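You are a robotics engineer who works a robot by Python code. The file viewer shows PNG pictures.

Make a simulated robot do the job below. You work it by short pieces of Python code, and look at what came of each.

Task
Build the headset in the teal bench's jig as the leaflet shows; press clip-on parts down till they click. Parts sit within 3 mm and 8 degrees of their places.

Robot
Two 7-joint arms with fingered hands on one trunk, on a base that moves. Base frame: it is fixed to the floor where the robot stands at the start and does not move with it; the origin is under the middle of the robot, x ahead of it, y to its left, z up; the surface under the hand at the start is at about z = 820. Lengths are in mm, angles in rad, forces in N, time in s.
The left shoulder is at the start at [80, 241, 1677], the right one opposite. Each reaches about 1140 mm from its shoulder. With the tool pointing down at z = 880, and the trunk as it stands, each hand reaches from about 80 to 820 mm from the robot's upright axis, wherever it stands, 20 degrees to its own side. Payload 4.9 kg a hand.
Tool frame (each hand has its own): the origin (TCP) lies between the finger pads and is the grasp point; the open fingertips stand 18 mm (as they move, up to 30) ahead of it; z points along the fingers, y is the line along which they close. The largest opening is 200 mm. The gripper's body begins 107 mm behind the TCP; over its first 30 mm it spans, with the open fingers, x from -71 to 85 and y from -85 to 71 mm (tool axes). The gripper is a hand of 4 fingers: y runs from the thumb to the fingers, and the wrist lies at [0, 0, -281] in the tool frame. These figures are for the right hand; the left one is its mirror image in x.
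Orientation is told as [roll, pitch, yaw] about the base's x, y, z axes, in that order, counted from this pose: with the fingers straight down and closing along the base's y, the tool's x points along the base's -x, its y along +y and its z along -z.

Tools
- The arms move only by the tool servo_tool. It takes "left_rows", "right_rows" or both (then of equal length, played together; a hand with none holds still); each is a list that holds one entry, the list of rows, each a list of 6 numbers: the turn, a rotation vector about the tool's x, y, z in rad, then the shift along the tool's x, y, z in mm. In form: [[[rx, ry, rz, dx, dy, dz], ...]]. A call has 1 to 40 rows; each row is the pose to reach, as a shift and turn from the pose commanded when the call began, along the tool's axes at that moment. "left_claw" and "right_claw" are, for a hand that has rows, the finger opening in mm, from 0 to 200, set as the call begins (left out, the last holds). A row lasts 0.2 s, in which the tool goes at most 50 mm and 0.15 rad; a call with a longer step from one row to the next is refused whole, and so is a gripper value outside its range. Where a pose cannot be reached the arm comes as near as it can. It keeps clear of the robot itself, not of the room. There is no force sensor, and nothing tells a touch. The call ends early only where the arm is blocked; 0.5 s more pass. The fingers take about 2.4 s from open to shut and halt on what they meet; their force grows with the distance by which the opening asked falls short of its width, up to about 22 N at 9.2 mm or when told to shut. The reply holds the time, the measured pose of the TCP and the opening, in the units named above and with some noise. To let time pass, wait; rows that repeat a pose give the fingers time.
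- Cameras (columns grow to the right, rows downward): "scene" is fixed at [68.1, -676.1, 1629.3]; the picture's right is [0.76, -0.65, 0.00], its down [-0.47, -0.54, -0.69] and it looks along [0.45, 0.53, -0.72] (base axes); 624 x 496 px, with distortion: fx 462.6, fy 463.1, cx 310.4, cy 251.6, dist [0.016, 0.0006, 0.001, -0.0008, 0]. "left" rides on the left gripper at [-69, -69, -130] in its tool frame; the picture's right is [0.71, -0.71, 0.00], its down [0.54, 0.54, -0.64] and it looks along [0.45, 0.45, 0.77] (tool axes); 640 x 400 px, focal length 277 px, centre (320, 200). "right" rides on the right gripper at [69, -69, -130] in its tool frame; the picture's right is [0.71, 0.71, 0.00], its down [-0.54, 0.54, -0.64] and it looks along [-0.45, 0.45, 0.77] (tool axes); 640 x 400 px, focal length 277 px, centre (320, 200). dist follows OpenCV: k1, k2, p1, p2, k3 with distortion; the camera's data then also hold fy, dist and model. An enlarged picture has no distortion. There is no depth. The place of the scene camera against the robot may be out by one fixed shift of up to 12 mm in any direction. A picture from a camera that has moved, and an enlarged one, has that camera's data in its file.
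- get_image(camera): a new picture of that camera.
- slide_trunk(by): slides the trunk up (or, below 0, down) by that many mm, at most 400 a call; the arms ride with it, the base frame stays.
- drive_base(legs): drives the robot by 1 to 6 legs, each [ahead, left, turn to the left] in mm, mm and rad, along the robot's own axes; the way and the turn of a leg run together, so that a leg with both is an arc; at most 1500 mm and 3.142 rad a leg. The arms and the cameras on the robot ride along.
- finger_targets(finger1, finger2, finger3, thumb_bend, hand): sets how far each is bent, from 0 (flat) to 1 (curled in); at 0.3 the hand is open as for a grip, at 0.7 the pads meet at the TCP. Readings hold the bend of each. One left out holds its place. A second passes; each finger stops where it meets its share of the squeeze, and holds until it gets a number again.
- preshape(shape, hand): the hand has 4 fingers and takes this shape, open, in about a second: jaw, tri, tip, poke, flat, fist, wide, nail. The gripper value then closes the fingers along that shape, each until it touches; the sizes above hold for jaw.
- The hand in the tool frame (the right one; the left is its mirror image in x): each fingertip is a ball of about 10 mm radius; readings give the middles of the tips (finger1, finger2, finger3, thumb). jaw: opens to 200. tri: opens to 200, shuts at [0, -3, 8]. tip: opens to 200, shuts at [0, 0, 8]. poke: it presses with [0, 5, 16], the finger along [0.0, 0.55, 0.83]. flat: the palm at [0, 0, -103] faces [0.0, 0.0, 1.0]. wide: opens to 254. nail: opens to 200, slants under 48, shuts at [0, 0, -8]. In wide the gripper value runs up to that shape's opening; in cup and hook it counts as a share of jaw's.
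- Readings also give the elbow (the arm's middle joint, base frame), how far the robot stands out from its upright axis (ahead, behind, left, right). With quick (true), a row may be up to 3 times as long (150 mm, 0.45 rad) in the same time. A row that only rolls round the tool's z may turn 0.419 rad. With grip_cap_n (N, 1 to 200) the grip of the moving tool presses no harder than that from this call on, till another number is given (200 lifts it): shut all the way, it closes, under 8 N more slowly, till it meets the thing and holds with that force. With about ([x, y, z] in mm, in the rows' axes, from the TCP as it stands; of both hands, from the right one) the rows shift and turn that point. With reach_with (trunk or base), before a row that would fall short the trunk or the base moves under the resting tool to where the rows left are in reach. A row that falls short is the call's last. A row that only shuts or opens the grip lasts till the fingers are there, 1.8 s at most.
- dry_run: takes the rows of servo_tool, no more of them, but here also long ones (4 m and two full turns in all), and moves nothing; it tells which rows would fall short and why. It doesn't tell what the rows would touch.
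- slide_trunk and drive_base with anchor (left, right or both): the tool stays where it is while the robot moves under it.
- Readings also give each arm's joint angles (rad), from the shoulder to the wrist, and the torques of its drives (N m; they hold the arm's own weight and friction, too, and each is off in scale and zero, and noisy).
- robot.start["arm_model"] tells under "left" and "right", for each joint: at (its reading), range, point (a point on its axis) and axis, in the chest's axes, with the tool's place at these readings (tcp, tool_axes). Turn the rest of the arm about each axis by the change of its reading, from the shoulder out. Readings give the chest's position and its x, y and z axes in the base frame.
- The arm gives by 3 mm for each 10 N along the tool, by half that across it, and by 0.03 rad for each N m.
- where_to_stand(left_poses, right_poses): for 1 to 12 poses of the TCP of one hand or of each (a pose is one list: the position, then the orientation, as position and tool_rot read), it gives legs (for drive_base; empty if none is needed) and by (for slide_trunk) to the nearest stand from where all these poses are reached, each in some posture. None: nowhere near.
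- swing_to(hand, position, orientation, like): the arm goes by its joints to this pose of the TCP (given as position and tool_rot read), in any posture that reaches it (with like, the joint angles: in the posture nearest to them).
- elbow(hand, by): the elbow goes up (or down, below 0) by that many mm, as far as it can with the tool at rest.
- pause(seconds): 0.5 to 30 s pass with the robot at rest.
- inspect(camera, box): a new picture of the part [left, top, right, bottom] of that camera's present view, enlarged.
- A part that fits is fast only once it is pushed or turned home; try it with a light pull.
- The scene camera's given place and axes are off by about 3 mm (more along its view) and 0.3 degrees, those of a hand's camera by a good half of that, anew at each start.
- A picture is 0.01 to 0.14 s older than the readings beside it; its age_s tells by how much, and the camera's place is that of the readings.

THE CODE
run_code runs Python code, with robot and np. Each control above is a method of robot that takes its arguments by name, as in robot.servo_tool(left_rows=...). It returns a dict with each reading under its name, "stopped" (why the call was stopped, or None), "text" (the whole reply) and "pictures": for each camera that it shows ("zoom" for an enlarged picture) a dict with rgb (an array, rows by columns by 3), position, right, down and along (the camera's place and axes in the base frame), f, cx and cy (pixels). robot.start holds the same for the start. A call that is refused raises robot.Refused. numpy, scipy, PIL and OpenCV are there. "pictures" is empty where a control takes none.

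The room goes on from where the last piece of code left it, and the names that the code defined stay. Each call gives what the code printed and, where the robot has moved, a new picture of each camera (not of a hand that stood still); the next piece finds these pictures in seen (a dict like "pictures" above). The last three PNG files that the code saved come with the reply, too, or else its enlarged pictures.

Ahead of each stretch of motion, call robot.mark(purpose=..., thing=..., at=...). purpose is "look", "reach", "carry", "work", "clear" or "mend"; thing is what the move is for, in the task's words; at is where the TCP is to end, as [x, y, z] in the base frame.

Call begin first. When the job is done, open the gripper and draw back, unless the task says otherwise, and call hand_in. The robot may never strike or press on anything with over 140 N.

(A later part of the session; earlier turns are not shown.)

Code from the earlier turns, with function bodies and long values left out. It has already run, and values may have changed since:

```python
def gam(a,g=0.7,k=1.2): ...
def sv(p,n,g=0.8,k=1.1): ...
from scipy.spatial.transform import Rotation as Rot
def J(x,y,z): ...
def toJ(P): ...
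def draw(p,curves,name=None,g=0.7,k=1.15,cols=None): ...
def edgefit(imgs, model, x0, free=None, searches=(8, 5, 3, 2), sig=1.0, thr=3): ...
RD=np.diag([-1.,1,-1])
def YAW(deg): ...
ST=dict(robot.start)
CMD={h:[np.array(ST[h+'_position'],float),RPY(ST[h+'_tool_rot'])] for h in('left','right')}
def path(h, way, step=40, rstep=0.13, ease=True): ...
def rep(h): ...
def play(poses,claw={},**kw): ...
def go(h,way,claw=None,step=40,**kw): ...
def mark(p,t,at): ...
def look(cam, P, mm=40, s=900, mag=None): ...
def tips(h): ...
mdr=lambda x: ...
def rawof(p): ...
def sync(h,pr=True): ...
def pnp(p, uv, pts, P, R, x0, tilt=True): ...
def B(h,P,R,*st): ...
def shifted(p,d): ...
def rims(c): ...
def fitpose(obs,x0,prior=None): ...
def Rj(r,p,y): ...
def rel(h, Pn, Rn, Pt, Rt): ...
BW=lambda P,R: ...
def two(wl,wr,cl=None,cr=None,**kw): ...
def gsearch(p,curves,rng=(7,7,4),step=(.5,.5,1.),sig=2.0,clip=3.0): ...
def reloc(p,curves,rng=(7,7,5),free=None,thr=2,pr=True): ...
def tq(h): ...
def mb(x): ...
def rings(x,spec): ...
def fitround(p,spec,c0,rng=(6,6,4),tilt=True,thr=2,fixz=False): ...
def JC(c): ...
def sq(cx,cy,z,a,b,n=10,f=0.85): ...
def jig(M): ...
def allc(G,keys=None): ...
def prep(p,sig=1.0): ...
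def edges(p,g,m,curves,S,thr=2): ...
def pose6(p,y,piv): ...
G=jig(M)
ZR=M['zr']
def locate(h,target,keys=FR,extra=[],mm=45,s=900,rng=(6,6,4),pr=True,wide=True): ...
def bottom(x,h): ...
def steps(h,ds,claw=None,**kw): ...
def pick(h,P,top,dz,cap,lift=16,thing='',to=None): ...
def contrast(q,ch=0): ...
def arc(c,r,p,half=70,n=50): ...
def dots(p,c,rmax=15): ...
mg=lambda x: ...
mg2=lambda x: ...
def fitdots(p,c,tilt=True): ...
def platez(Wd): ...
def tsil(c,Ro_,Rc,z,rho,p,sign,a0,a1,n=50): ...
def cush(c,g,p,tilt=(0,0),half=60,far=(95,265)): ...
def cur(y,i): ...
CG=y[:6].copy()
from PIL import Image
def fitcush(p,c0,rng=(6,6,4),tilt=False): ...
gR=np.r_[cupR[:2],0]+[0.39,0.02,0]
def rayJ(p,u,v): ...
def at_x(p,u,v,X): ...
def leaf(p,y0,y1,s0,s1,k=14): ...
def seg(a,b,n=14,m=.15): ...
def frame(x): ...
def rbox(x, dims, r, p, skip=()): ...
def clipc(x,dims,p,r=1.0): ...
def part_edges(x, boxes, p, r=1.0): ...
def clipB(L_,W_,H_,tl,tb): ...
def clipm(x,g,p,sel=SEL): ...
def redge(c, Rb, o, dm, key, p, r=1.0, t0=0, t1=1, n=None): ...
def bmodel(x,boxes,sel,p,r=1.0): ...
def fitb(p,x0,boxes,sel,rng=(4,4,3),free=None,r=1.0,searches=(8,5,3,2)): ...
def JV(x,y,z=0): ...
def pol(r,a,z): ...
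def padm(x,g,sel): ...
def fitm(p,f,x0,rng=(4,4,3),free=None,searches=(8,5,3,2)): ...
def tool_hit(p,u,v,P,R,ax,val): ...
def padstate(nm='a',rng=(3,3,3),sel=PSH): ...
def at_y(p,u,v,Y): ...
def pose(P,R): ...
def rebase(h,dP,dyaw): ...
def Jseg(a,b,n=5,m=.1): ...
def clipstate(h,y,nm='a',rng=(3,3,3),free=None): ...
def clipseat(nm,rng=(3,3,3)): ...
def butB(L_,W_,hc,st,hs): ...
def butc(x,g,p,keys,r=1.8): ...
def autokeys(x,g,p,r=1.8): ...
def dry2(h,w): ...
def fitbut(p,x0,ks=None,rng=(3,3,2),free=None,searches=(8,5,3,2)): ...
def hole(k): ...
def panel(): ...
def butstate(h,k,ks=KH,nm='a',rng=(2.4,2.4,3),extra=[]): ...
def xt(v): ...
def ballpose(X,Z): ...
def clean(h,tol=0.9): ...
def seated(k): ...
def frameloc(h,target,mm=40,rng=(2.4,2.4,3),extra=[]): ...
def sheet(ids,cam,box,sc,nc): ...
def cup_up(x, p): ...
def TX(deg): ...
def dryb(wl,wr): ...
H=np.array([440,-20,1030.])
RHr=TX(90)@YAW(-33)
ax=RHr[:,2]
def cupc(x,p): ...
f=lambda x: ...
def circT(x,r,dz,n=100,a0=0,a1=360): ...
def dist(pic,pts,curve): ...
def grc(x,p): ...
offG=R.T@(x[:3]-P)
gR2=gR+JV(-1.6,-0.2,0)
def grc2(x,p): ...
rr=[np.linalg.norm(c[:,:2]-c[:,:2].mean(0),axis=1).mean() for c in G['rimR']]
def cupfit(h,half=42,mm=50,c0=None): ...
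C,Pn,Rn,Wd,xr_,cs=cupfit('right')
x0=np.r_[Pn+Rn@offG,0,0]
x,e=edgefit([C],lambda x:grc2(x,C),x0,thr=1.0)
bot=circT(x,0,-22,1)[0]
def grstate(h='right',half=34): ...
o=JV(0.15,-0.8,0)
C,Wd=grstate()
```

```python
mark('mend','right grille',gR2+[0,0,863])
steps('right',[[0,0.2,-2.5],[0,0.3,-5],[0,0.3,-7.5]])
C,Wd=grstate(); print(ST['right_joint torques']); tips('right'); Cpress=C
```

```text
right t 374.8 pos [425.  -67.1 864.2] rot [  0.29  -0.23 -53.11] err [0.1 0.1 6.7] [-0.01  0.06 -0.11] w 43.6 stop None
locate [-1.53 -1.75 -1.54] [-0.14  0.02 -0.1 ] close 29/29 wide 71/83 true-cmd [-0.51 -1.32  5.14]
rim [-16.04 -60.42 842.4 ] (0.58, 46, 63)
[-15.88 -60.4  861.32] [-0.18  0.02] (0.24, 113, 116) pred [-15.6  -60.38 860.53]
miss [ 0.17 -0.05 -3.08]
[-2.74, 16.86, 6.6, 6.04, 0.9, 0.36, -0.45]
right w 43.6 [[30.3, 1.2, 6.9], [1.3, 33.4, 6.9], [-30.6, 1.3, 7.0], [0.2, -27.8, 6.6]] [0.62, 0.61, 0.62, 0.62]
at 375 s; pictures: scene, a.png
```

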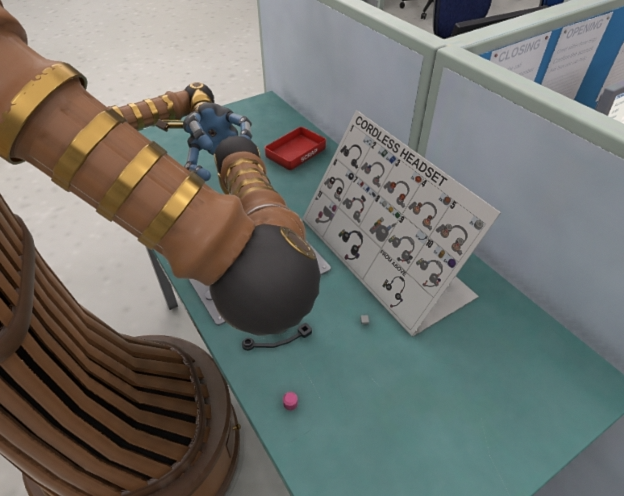

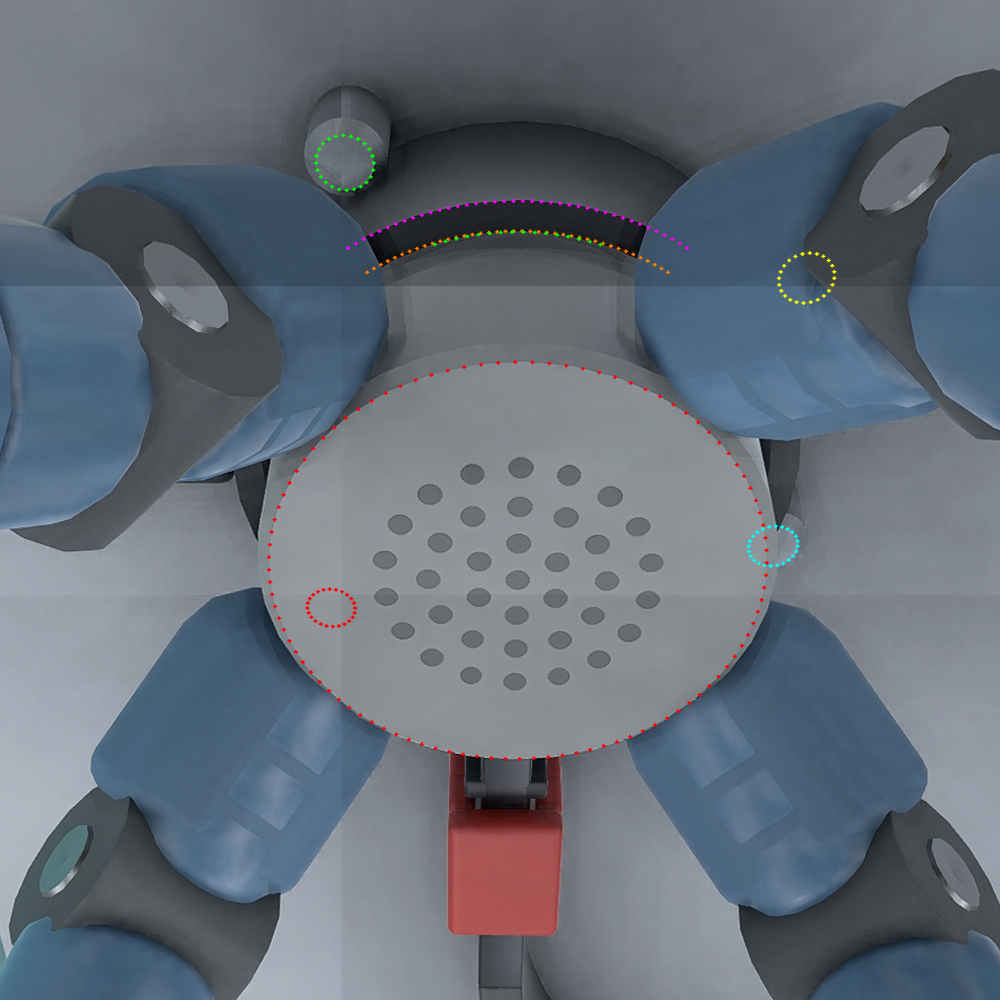

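```python
def rawz(h,box=(267,100,373,167)): return robot.inspect(camera=h,box=list(box))['pictures']['zoom']['rgb']
A0=rawz('right')
mark('work','right grille',gR2+[0,0,867])
steps('right',[[0,0,5],[0,0,8],[0,0,9.8]])
A1=rawz('right')
C,Wd=grstate(); print(ST['right_joint torques'])
Image.fromarray(gam(np.vstack([A0,A1]),.6,1.1)).save('b.png')
```

```text
right t 375.8 pos [424.2 -66.9 867.2] rot [  0.17  -0.34 -53.23] err [-0.7  0.3 -0.1] [-0.17  0.09 -0.23] w 44.0 stop None
locate [-0.88 -0.78 -1.59] [ 0.04 -0.06 -0.04] close 28/29 wide 59/63 true-cmd [-0.42 -1.51 -1.75]
rim [-14.75 -60.49 842.4 ] (0.82, 37, 65)
[-15.53 -60.46 863.5 ] [-0.59  0.38] (0.24, 114, 116) pred [-15.48 -60.55 863.44]
miss [-0.89 -0.22 -0.9 ]
[-2.27, 19.23, 11.58, 11.61, 0.69, -0.46, -0.42]
at 376 s; pictures: scene, right, a.png, b.png
```

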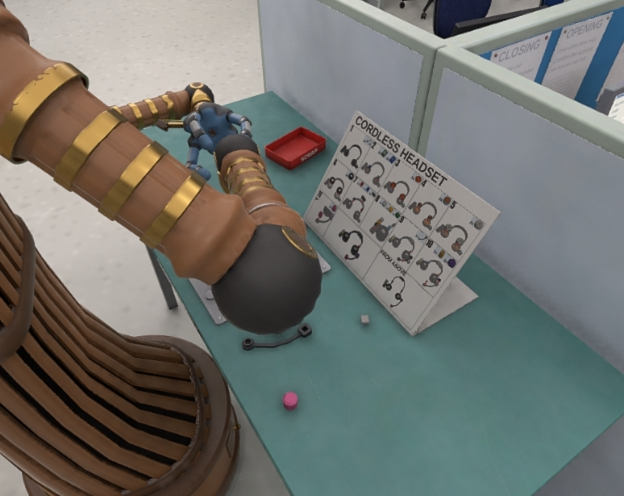

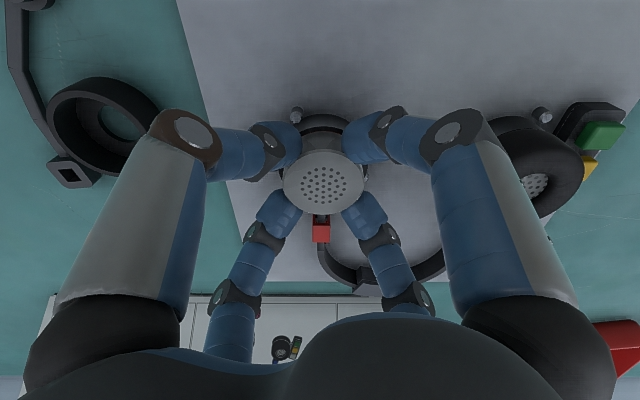

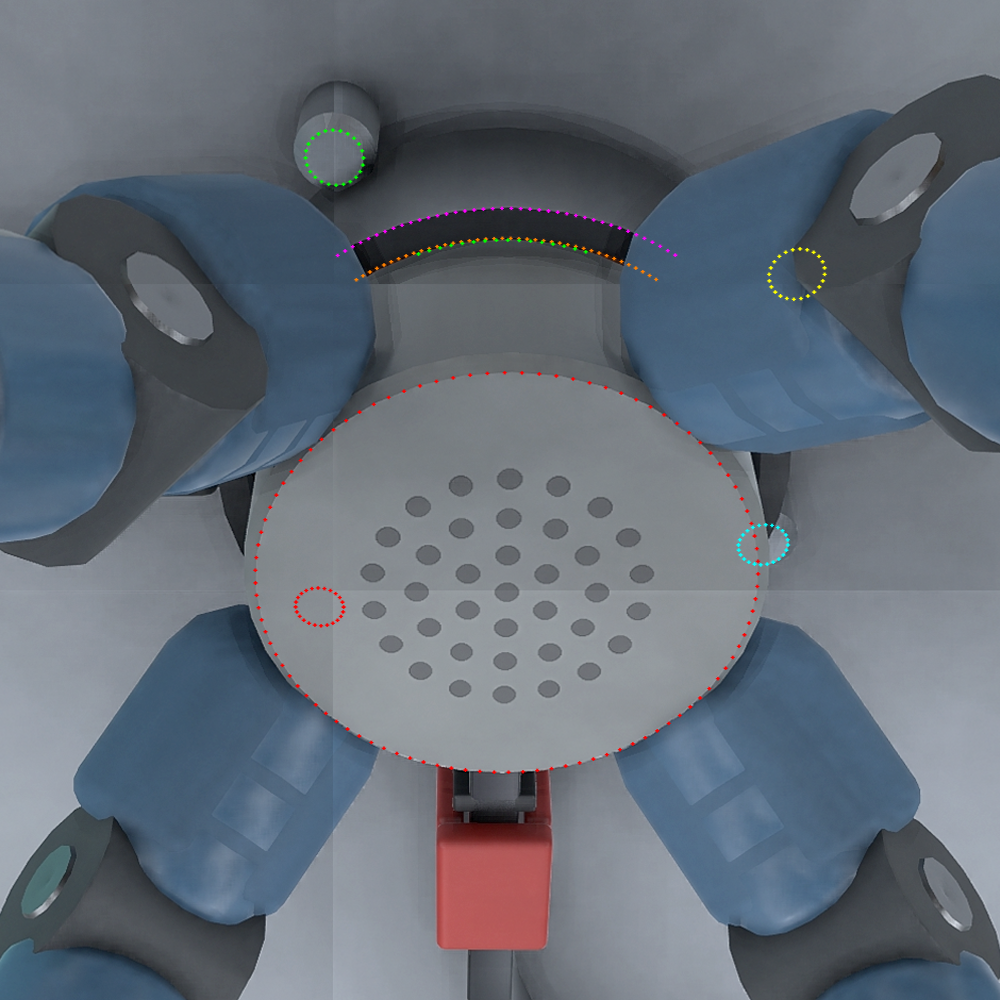

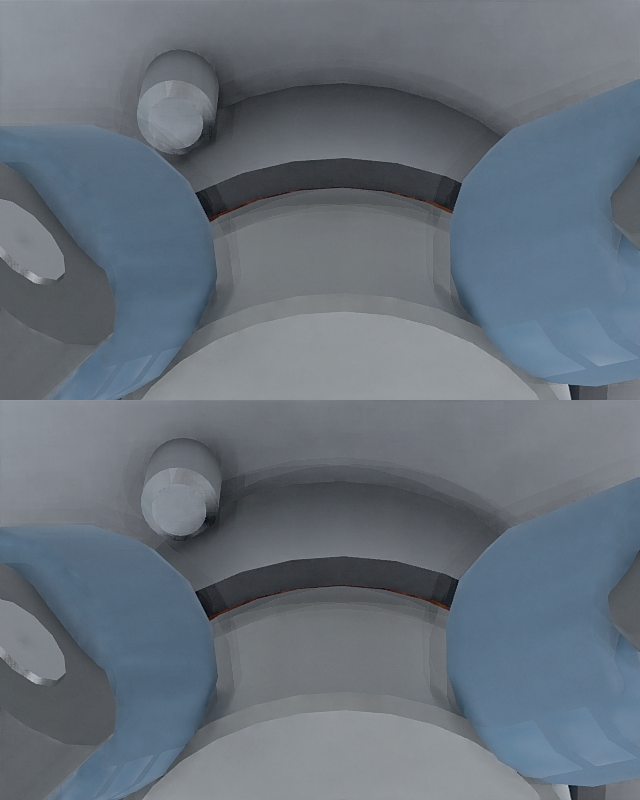

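```python
steps('right',[[0,0,-3.3]])
mark('clear','right grille',gR2+[0,0,892])
steps('right',[[0,0,0],[0,0,0]],claw=82)
cU=np.array([388.0,-194.3,843.])
mark('mend','right ear cushion',cU+[0,0,30])
p0=CMD['right'][0]
go('right',[(p0+[0,0,26],CMD['right'][1],14),B('right',cU+[8,25,45],YAW(-37),35),B('right',cU+[0,0,30],YAW(-33),22)])
P,R=sync('right'); tips('right')
C=look('right',cU,50,900)
d,s=gsearch(C,cupc(cU,C),(5,5,3)); x,e=edgefit([C],lambda x:cupc(x,C),cU+d,thr=1.5); print(x,e,x-P)
draw(C,cupc(x,C),'a',.55)
```

```text
right t 376.3 pos [424.1 -65.8 865.1] rot [  0.11  -0.23 -53.06] err [-0.8  1.4  1.1] [-0.12  0.2  -0.06] w 43.9 stop None
right t 377.8 pos [424.3 -65.9 865. ] rot [  0.11  -0.29 -53.11] err [-0.6  1.3  1. ] [-0.16  0.17 -0.11] w 82.7 stop None
right t 379.9 pos [ 389.5 -192.8  874.5] rot [  0.11   0.06 -32.95] err [1.  1.8 1. ] [ 0.13 -0.01  0.05] w 82.7 stop None
right now [ 387.54 -193.77  873.84] [  0.08   0.04 -33.01] off [-0.96  0.83  0.34] [ 0.09 -0.01 -0.01] 0
right w 82.7 [[50.6, -0.2, 8.5], [0.0, 51.3, 8.0], [-49.6, 0.0, 7.9], [0.2, -51.7, 7.3]] [0.54, 0.53, 0.54, 0.54]
[ 388.118 -194.714  843.317] (0.24, 138, 148) [  0.576  -0.948 -30.523]
at 380 s; pictures: scene, right, a.png
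```

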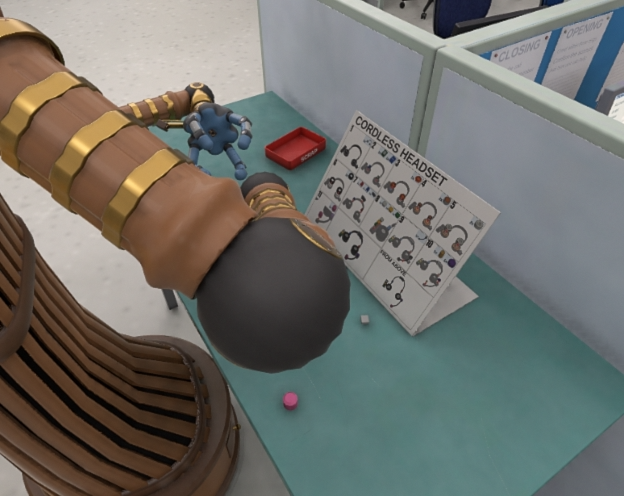

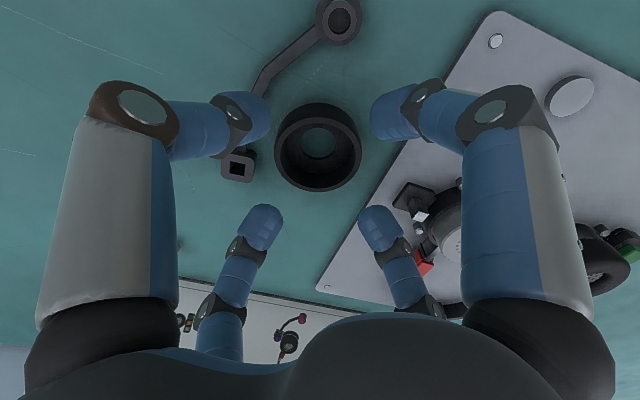

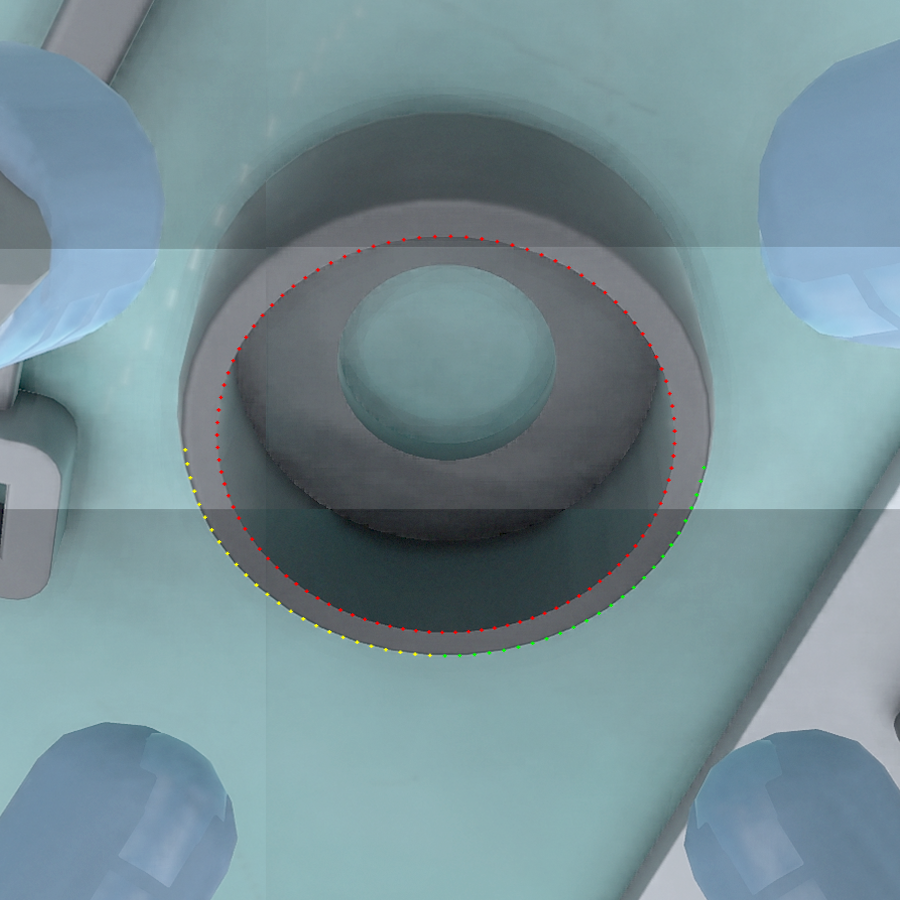

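```python
d=x-P+[0,0,1.0]
mark('mend','right ear cushion',cU+[0,0,1])
steps('right',[d+[0,0,16],d+[0,0,5],d])
if clean('right'):
    steps('right',[[0,0,0]],claw=0,grip_cap_n=16); tips('right')
    if 52<ST['right_width']<62:
        mark('mend','right ear cushion',H)
        p0=CMD['right'][0]
        go('right',[(p0+[0,0,10],CMD['right'][1],10),(p0+[2,4,50],TX(4)@YAW(-33),22),B('right',H,RHr)],step=30); tips('right')
PLh,RLh=sync('left'); PRh,RRh=sync('right')
Cl=look('left',H+ax*20,60,1000); sv(Cl,'a',.6)
```

```text
right t 380.8 pos [ 388.8 -195.   844.3] rot [  0.06   0.   -33.06] err [-0.3  0.5  0.3] [ 0.05 -0.03 -0.06] w 82.7 stop None
turn err 0.08 dz 0.3
right t 382.5 pos [ 388.6 -195.2  844.7] rot [  0.06   0.   -33.06] err [-0.5  0.3  0.7] [ 0.05 -0.03 -0.06] w 54.4 stop None
right w 54.4 [[38.7, 0.3, 6.5], [0.1, 39.8, 7.6], [-35.0, 0.6, 7.8], [-0.2, -33.8, 8.0]] [0.59, 0.58, 0.6, 0.6]
right t 386.0 pos [ 440.8  -18.4 1030.8] rot [ 89.84  12.55 -20.34] err [0.3 1.9 0.3] [-0.13  0.11  0.21] w 54.3 stop None
right w 54.3 [[37.2, 1.4, 6.9], [0.2, 39.5, 7.4], [-34.1, -0.4, 7.1], [0.0, -32.4, 6.9]] [0.59, 0.58, 0.6, 0.6]
left now [ 486.11  102.89 1030.59] [ 90.2  -57.39 159.41] off [-2.04  2.14 -0.81] [-0.14 -0.08  0.09] 0
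right now [ 440.62  -20.42 1030.8 ] [ 89.71  12.57 -20.55] off [ 0.12 -0.12  0.3 ] [-0.23  0.17  0.02] 0
at 386 s; pictures: scene, right, a.png
```

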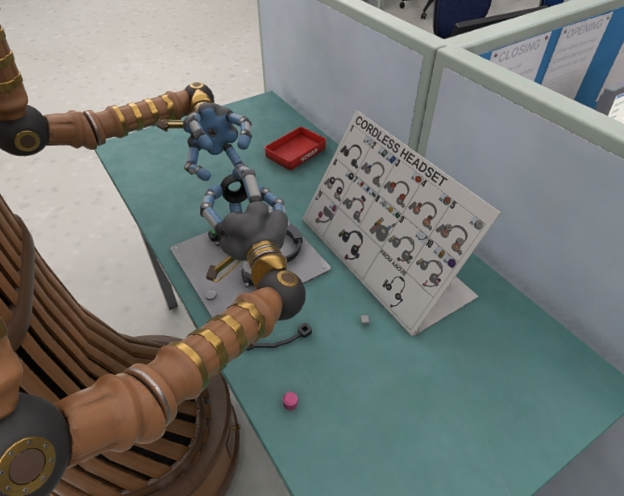

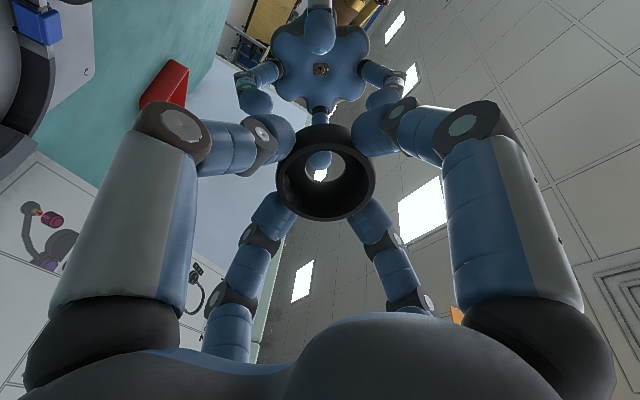

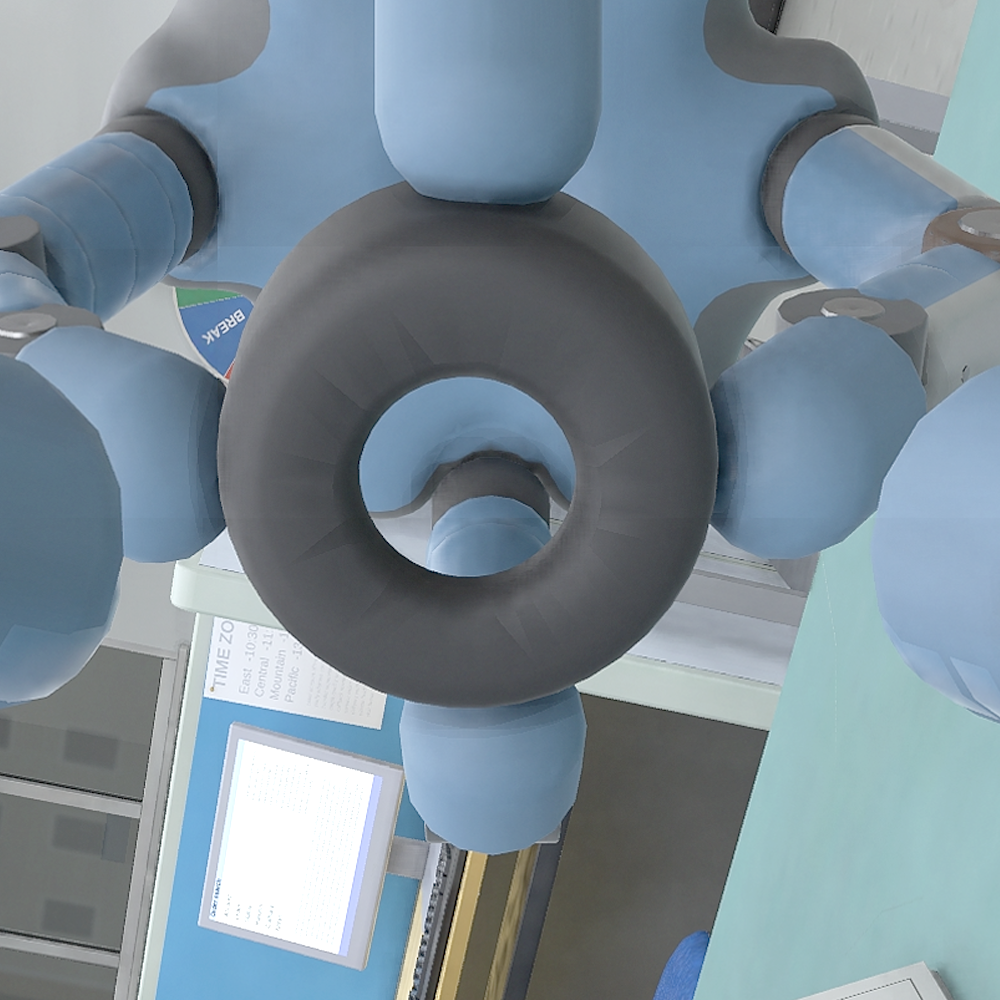

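```python
def inframe(p,P,R):
    # camera in a frame in which the hand points straight down at yaw 0, TCP at origin
    T=RD@R.T; q=dict(p); q['position']=T@(p['position']-P)
    for k in('right','down','along'): q[k]=T@p[k]
    return q,T
Cr=look('right',PRh+RRh[:,2]*3,45,900)
q,T=inframe(Cr,PRh,RRh)
f=lambda x:[circT(x,25.3,0,100),circT(x,28.9,0,40,*(lambda a:(a+110,a+250))(np.degrees(np.arctan2(q['position'][1],q['position'][0]))))]
x0=np.r_[RD@np.array([1.7,3.3,1.]),0,0]; d,s=gsearch(q,f(x0),(3,3,3)); x,e=edgefit([q],f,x0+np.r_[d,0,0],thr=1.0); print('in right',x[:3].round(2),np.degrees(x[3:]).round(2),e)
draw(q,f(x),'a',.6)
rimW=PRh+T.T@x[:3]; nW=-T.T@Rot.from_rotvec([x[3],x[4],0]).as_matrix()[:,2]
ql,Tl=inframe(Cl,PLh,RLh); c0=Tl@(rimW-PLh); print('pred in left',c0,Tl@nW)
xl_=fitcush(ql,c0,rng=(5,5,4)); draw(ql,cush(xl_[:3],CG,ql),'b',.6)
```

```text
in right [-1.85  3.26 -0.22] [0.13 0.13] (0.23, 136, 140)
pred in left [   3.361    1.313 -131.202] [ 0.    -0.001  1.   ]
cush [   4.09    0.19 -131.07] [0. 0.] (0.49, 127, 156)
at 386 s; pictures: a.png, b.png
```

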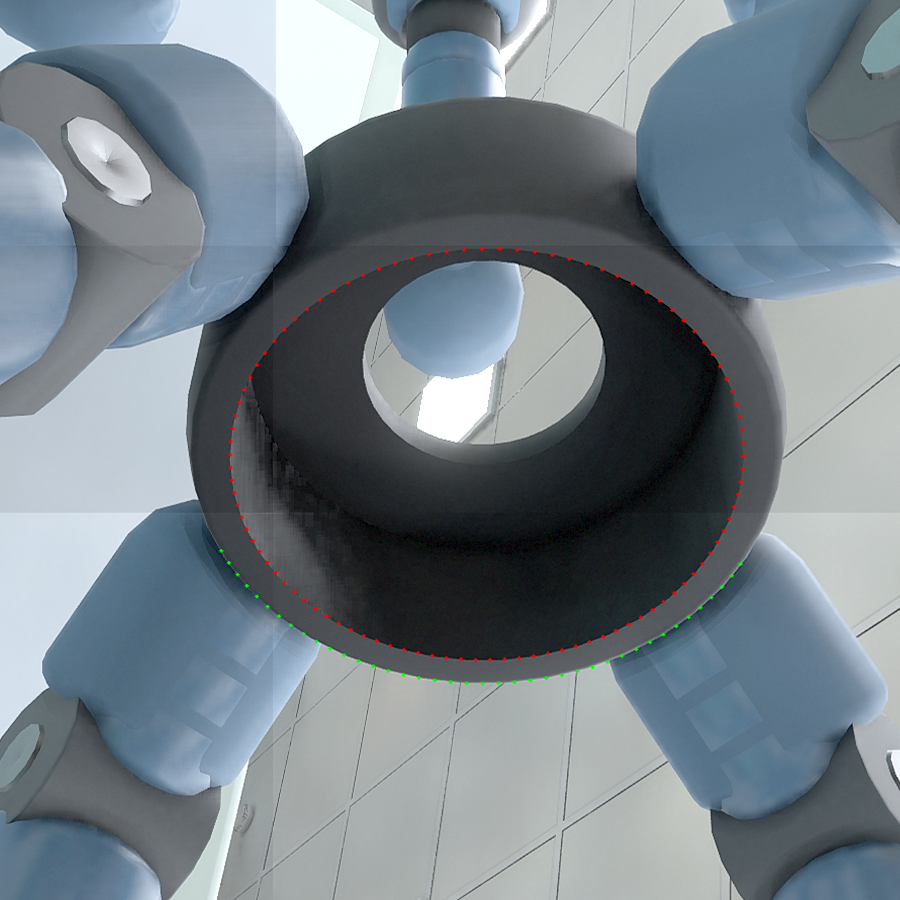

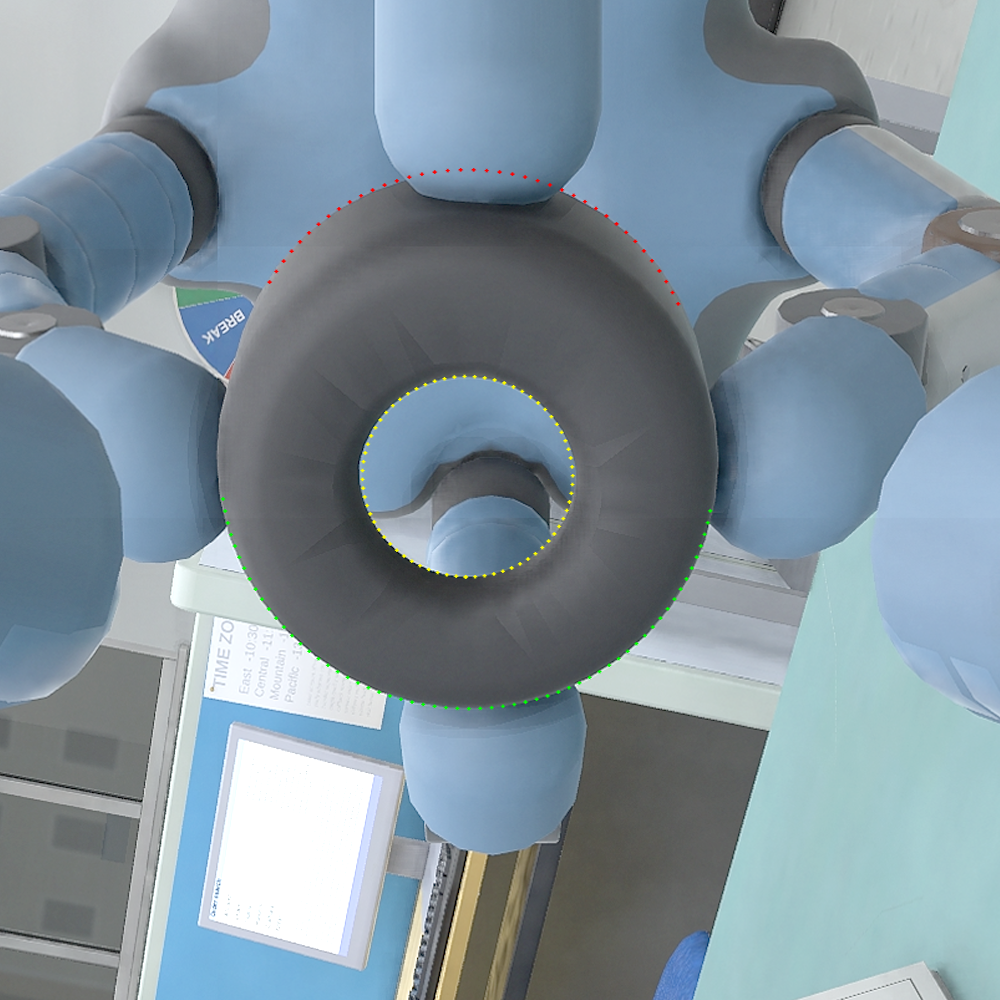

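```python
d=Tl.T@np.array([3.8,0.6,-131.1+23.4]); print(d)
mark('mend','right ear cushion',PLh+d)
r=steps('left',[d+ax*78,d+ax*50,d+ax*28,d+ax*13,d+ax*4,d]); tips('left'); tips('right'); rep('right')
PLh2,RLh2=sync('left'); Cl=look('left',PLh2-ax*10,50,900); ql,Tl=inframe(Cl,PLh2,RLh2)
xl_=fitcush(ql,[0,0,-23.4],rng=(3,3,3)); draw(ql,cush(xl_[:3],CG,ql),'b',.6)
```

```text
[ -39.023 -100.386    3.729]
left t 387.9 pos [ 447.     2.8 1036.8] rot [ 90.3  -57.35 159.51] err [-2.1  2.4  1.7] [-0.21 -0.09  0.27] w 84.0 stop None
left w 84.0 [[-51.9, -0.9, 7.8], [1.0, 50.7, 8.3], [51.9, 0.2, 8.2], [0.2, -52.0, 7.4]] [0.53, 0.53, 0.53, 0.53]
right w 54.3 [[37.9, 0.5, 7.1], [1.1, 39.7, 7.0], [-34.1, -0.4, 7.1], [0.0, -32.4, 6.9]] [0.59, 0.58, 0.6, 0.6]
right t 387.9 pos [ 440.3  -20.4 1031.6] rot [ 89.84  12.66 -20.34] err [-0.2 -0.1  1.1] [-0.09  0.22  0.21] w 54.3 stop None
left now [ 445.84    2.35 1035.55] [ 89.98 -57.43 159.61] off [-3.29  1.98  0.42] [-0.02 -0.08  0.1 ] 0
cush [ -1.1    0.11 -24.8 ] [0. 0.] (0.41, 126, 144)
at 388 s; pictures: scene, left, b.png
```

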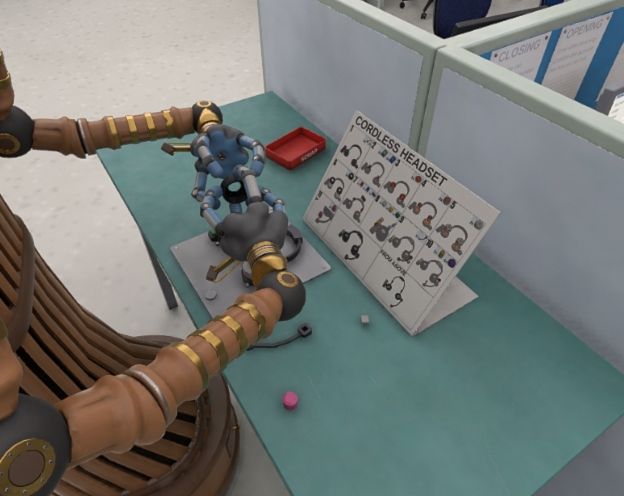

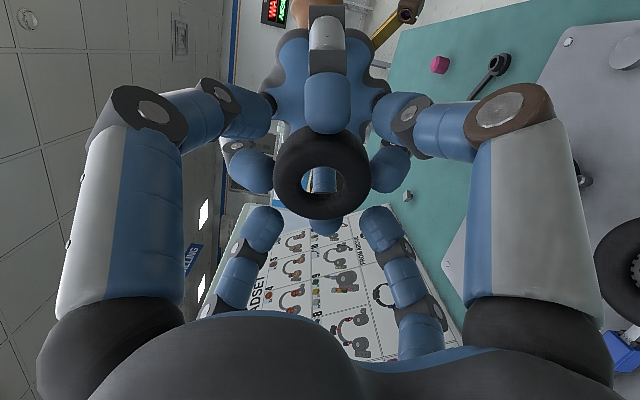

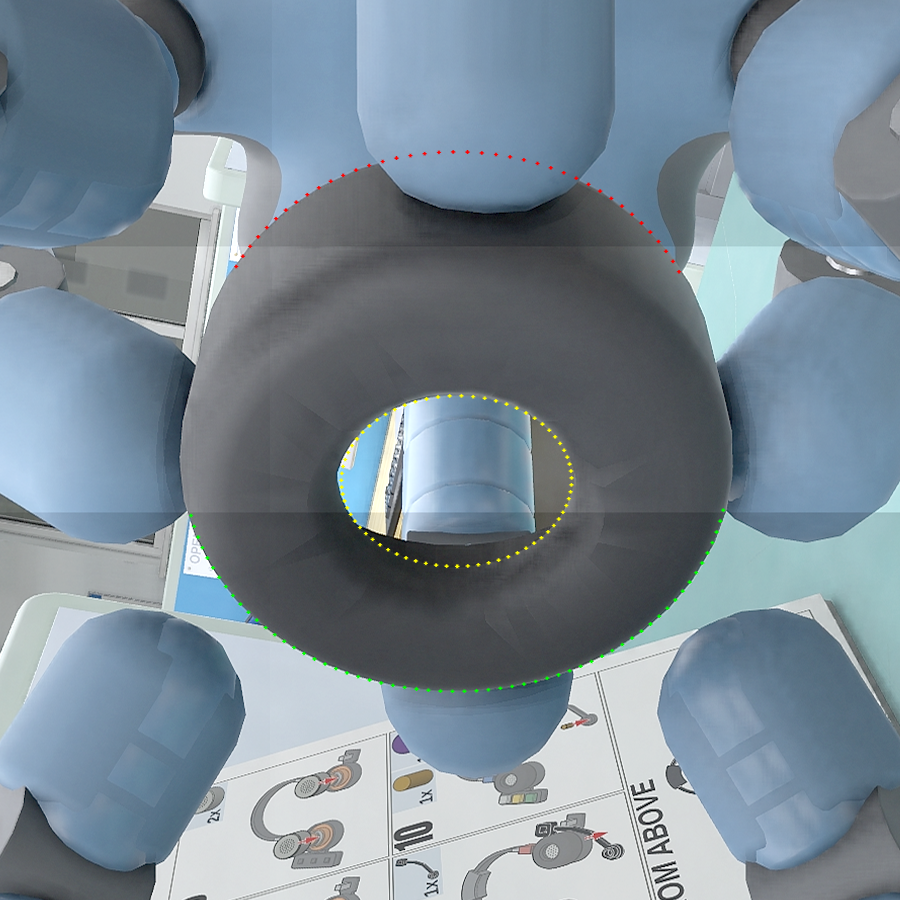

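```python
steps('left',[[0,0,0]],claw=0,grip_cap_n=16); tips('left'); tips('right'); rep('right')
if 52<ST['left_width']<62:
    steps('right',[[0,0,0]],claw=84); tips('left'); tips('right'); rep('left')
PLh2,RLh2=sync('left'); Cl=look('left',PLh2-ax*10,50,900); ql,Tl=inframe(Cl,PLh2,RLh2)
xl_=fitcush(ql,[0,0,-24.4],rng=(3,3,3)); draw(ql,cush(xl_[:3],CG,ql),'b',.6)
```

```text
left t 390.3 pos [ 447.3    3.1 1036.4] rot [ 90.07 -57.35 159.68] err [-1.8  2.7  1.3] [-0.09 -0.14  0.25] w 56.6 stop None
left w 56.6 [[-36.1, 0.3, 6.7], [0.3, 37.2, 7.6], [36.2, 0.3, 8.6], [-0.2, -35.9, 7.3]] [0.6, 0.6, 0.6, 0.59]
right w 54.3 [[36.5, 0.9, 7.3], [-1.1, 38.8, 7.1], [-34.1, -0.4, 7.1], [0.0, -32.4, 6.9]] [0.59, 0.58, 0.6, 0.6]
right t 390.3 pos [ 439.9  -19.9 1032.4] rot [ 89.84  12.66 -20.34] err [-0.6  0.4  1.9] [-0.09  0.22  0.21] w 54.3 stop None
right t 391.8 pos [ 441.2  -21.3 1032.3] rot [ 89.84  12.66 -20.34] err [ 0.7 -1.   1.8] [-0.09  0.22  0.21] w 84.9 stop None
left w 56.4 [[-36.1, 0.3, 6.7], [-1.4, 38.1, 7.3], [36.2, 0.3, 8.6], [-0.2, -35.9, 7.3]] [0.6, 0.6, 0.6, 0.59]
right w 84.9 [[52.8, 0.8, 8.5], [-0.3, 52.6, 7.3], [-52.3, 0.5, 7.8], [-0.1, -51.2, 8.0]] [0.53, 0.53, 0.53, 0.53]
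left t 391.8 pos [ 446.4    5.4 1035.1] rot [ 90.18 -57.35 159.45] err [-2.7  5.  -0. ] [-0.15 -0.11  0.12] w 56.4 stop None
left now [ 445.89    1.8  1035.47] [ 90.18 -57.44 159.42] off [-3.24  1.43  0.35] [-0.12 -0.03  0.09] 0
cush [  0.15   0.25 -24.4 ] [0. 0.] (0.28, 127, 142)
at 392 s; pictures: scene, right, left, b.png
```

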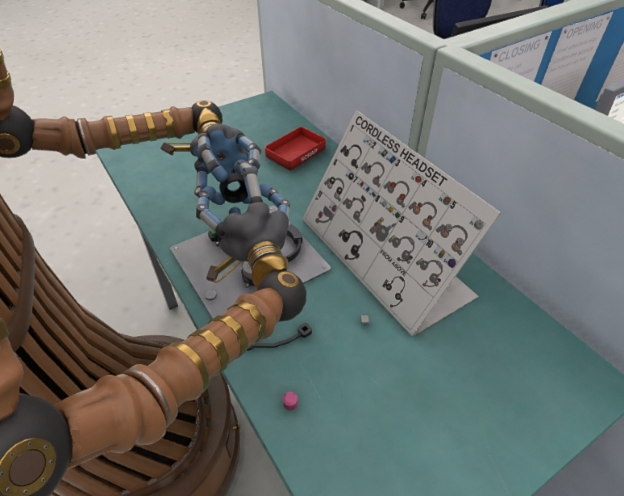

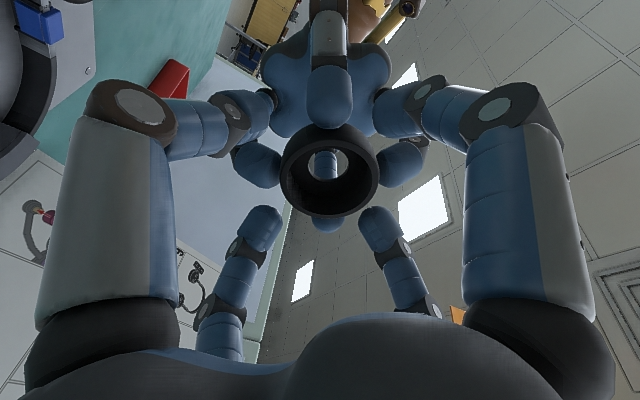

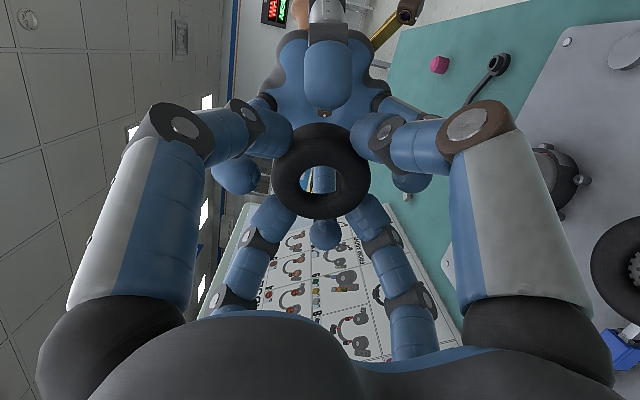

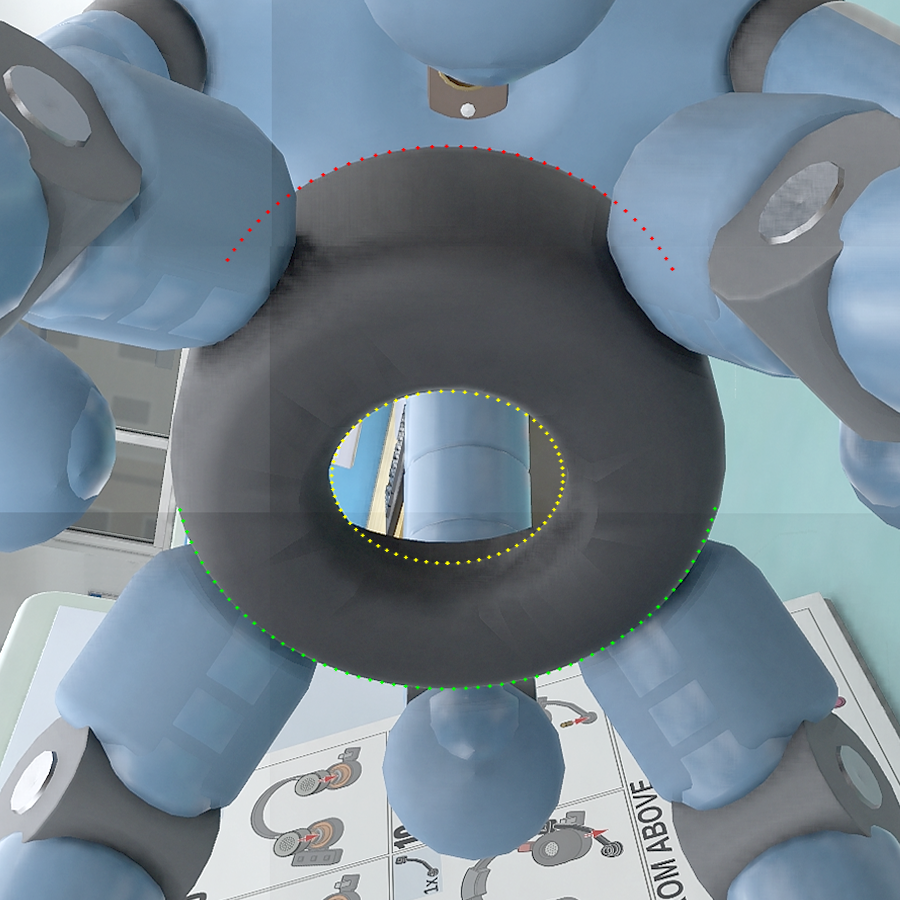

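```python
offCu=RD@xl_[:3]
gR2=J(-15.95,-60.4,0); RLc=YAW(-143)
tgtC=gR2+[0,0,868.5]-RLc@offCu
p0=CMD['right'][0]
wr=[(p0-ax*45,RHr,15),(p0-ax*110,TX(80)@YAW(-36),35),B('right',[470,-305,932],YAW(-100),35)]
wl=[B('left',tgtC+[6,20,40],TX(-14)@RLc,30),B('left',tgtC,RLc,16)]
dry2('right',wr+[B('right',[526,-314,850],YAW(-116))])
pr=path('right',wr); pl=[(CMD['left'][0],CMD['left'][1])]*4+path('left',wl); print(len(pr),len(pl))
mark('mend','right ear cushion',tgtC)
play({'left':pl,'right':pr})
def custate(h='left',half=34):
    C,Pn,Rn,Wd,xr_,cs=cupfit(h,half)
    x=fitcush(C,Pn+Rn@offCu,rng=(1.5,1.5,2))
    print('miss',(toJ(x[:3])-toJ(xr_)).round(2),'pred',(toJ(Pn+Rn@offCu)-toJ(xr_)).round(2))
    draw(C,allc(G,['pegR'])+cs+cush(x[:3],CG,C),'a',.7); return C,Wd
C,Wd=custate()
```

```text
every row is in reach
right fingertips at the last pose, as now bent (base frame): [[549.0, -267.0, 844.0], [573.0, -336.0, 844.0], [503.0, -360.0, 844.0], [479.0, -291.0, 844.0]]
19 18
left t 396.8 pos [426.6 -64.5 896. ] rot [   0.34    0.11 -143.12] err [-2.3  2.8  1.7] [-0.21 -0.3  -0.13] w 56.5 stop None
right t 396.8 pos [ 470.3 -305.7  933.7] rot [ -0.34   0.17 -99.92] err [-0.2 -0.4  1.2] [0.23 0.31 0.08] w 84.6 stop None
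locate [ 0.12 -2.06 -1.46] [-0.04 -0.01  0.03] close 29/29 wide 104/111 true-cmd [-3.29  1.16  0.39]
rim [-16.19 -60.28 842.4 ] (0.18, 78, 79)
cush [425.4  -66.43 870.1 ] [0. 0.] (0.39, 110, 139)
miss [-0.74 -0.06 27.69] pred [-0.29 -0.13 27.88]
at 397 s; pictures: scene, right, left, a.png
```

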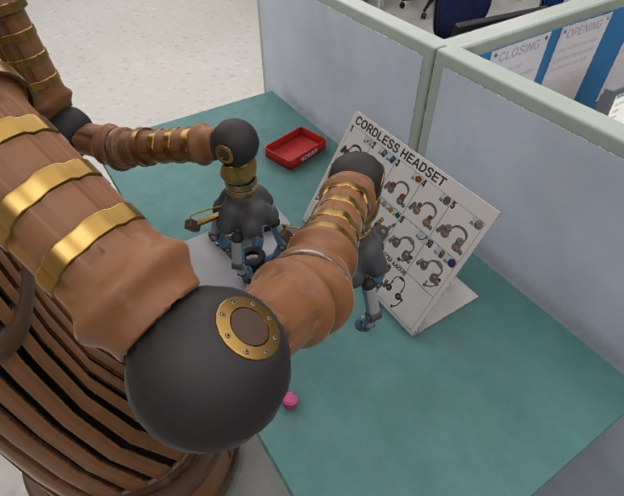

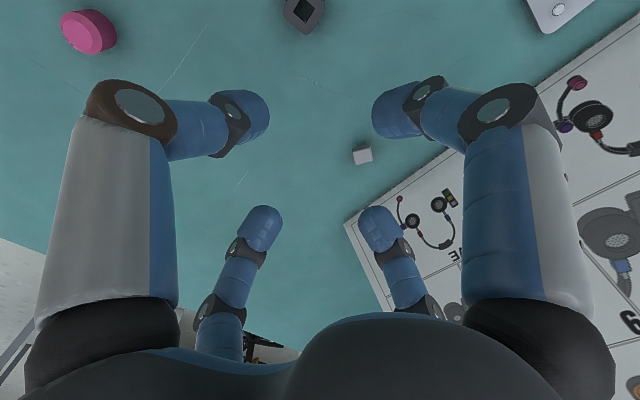

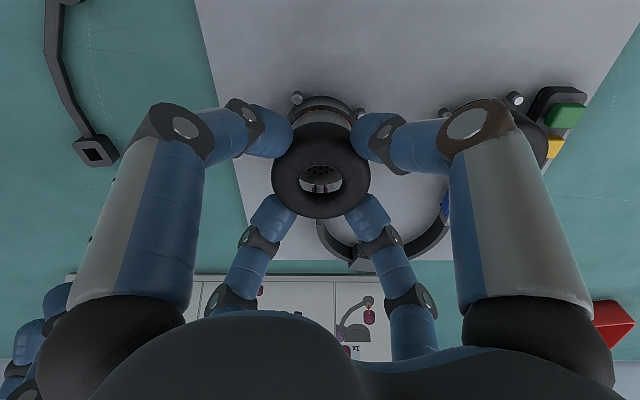

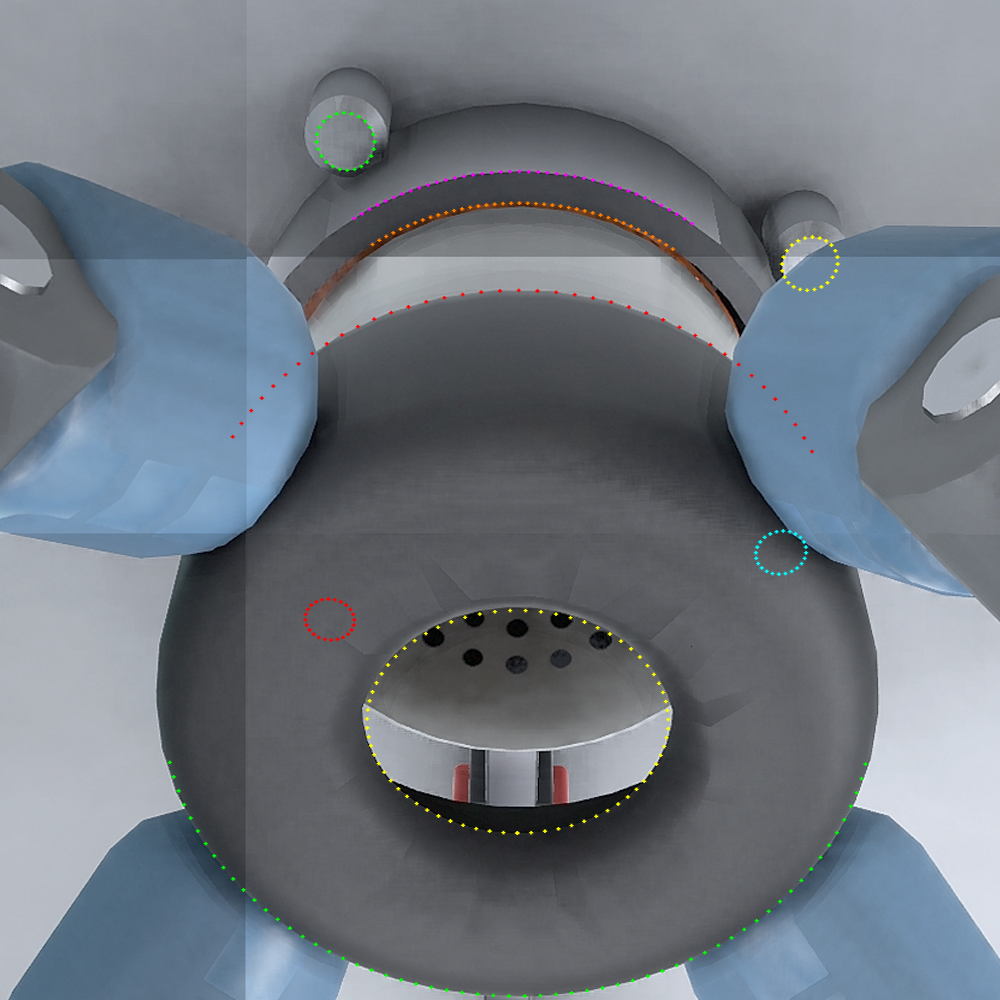

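```python
o=JV(0.5,0.1,0)
mark('mend','right ear cushion',gR2+[0,0,867.5])
steps('left',[o+[0,0,-4],o+[0,0,-8],o+[0,0,-11],o+[0,0,-16],o+[0,0,-22],o+[0,0,-26.5]]); print(ST['left_joint torques'])
C,Wd=custate(); tips('left')
```

```text
left t 398.4 pos [426.9 -65.5 870.4] rot [   0.34    0.17 -143.07] err [-2.5  1.8  2.6] [-0.17 -0.34 -0.07] w 56.3 stop None
[0.98, 15.33, -1.05, 15.96, 0.52, 0.17, -0.01]
locate [-0.81 -2.31  0.03] [-0.07  0.   -0.04] close 22/22 wide 82/85 true-cmd [-3.23  0.83  0.42]
rim [-16.25 -60.51 842.4 ] (0.26, 51, 54)
cush [425.5  -66.59 844.12] [0. 0.] (0.26, 133, 148)
miss [-0.55  0.02  1.71] pred [ 0.33 -0.16  1.42]
left w 56.3 [[-36.6, -0.6, 7.0], [-1.0, 36.4, 7.2], [35.1, -0.3, 6.5], [-0.2, -35.9, 7.3]] [0.6, 0.6, 0.6, 0.59]
at 398 s; pictures: scene, left, a.png
```

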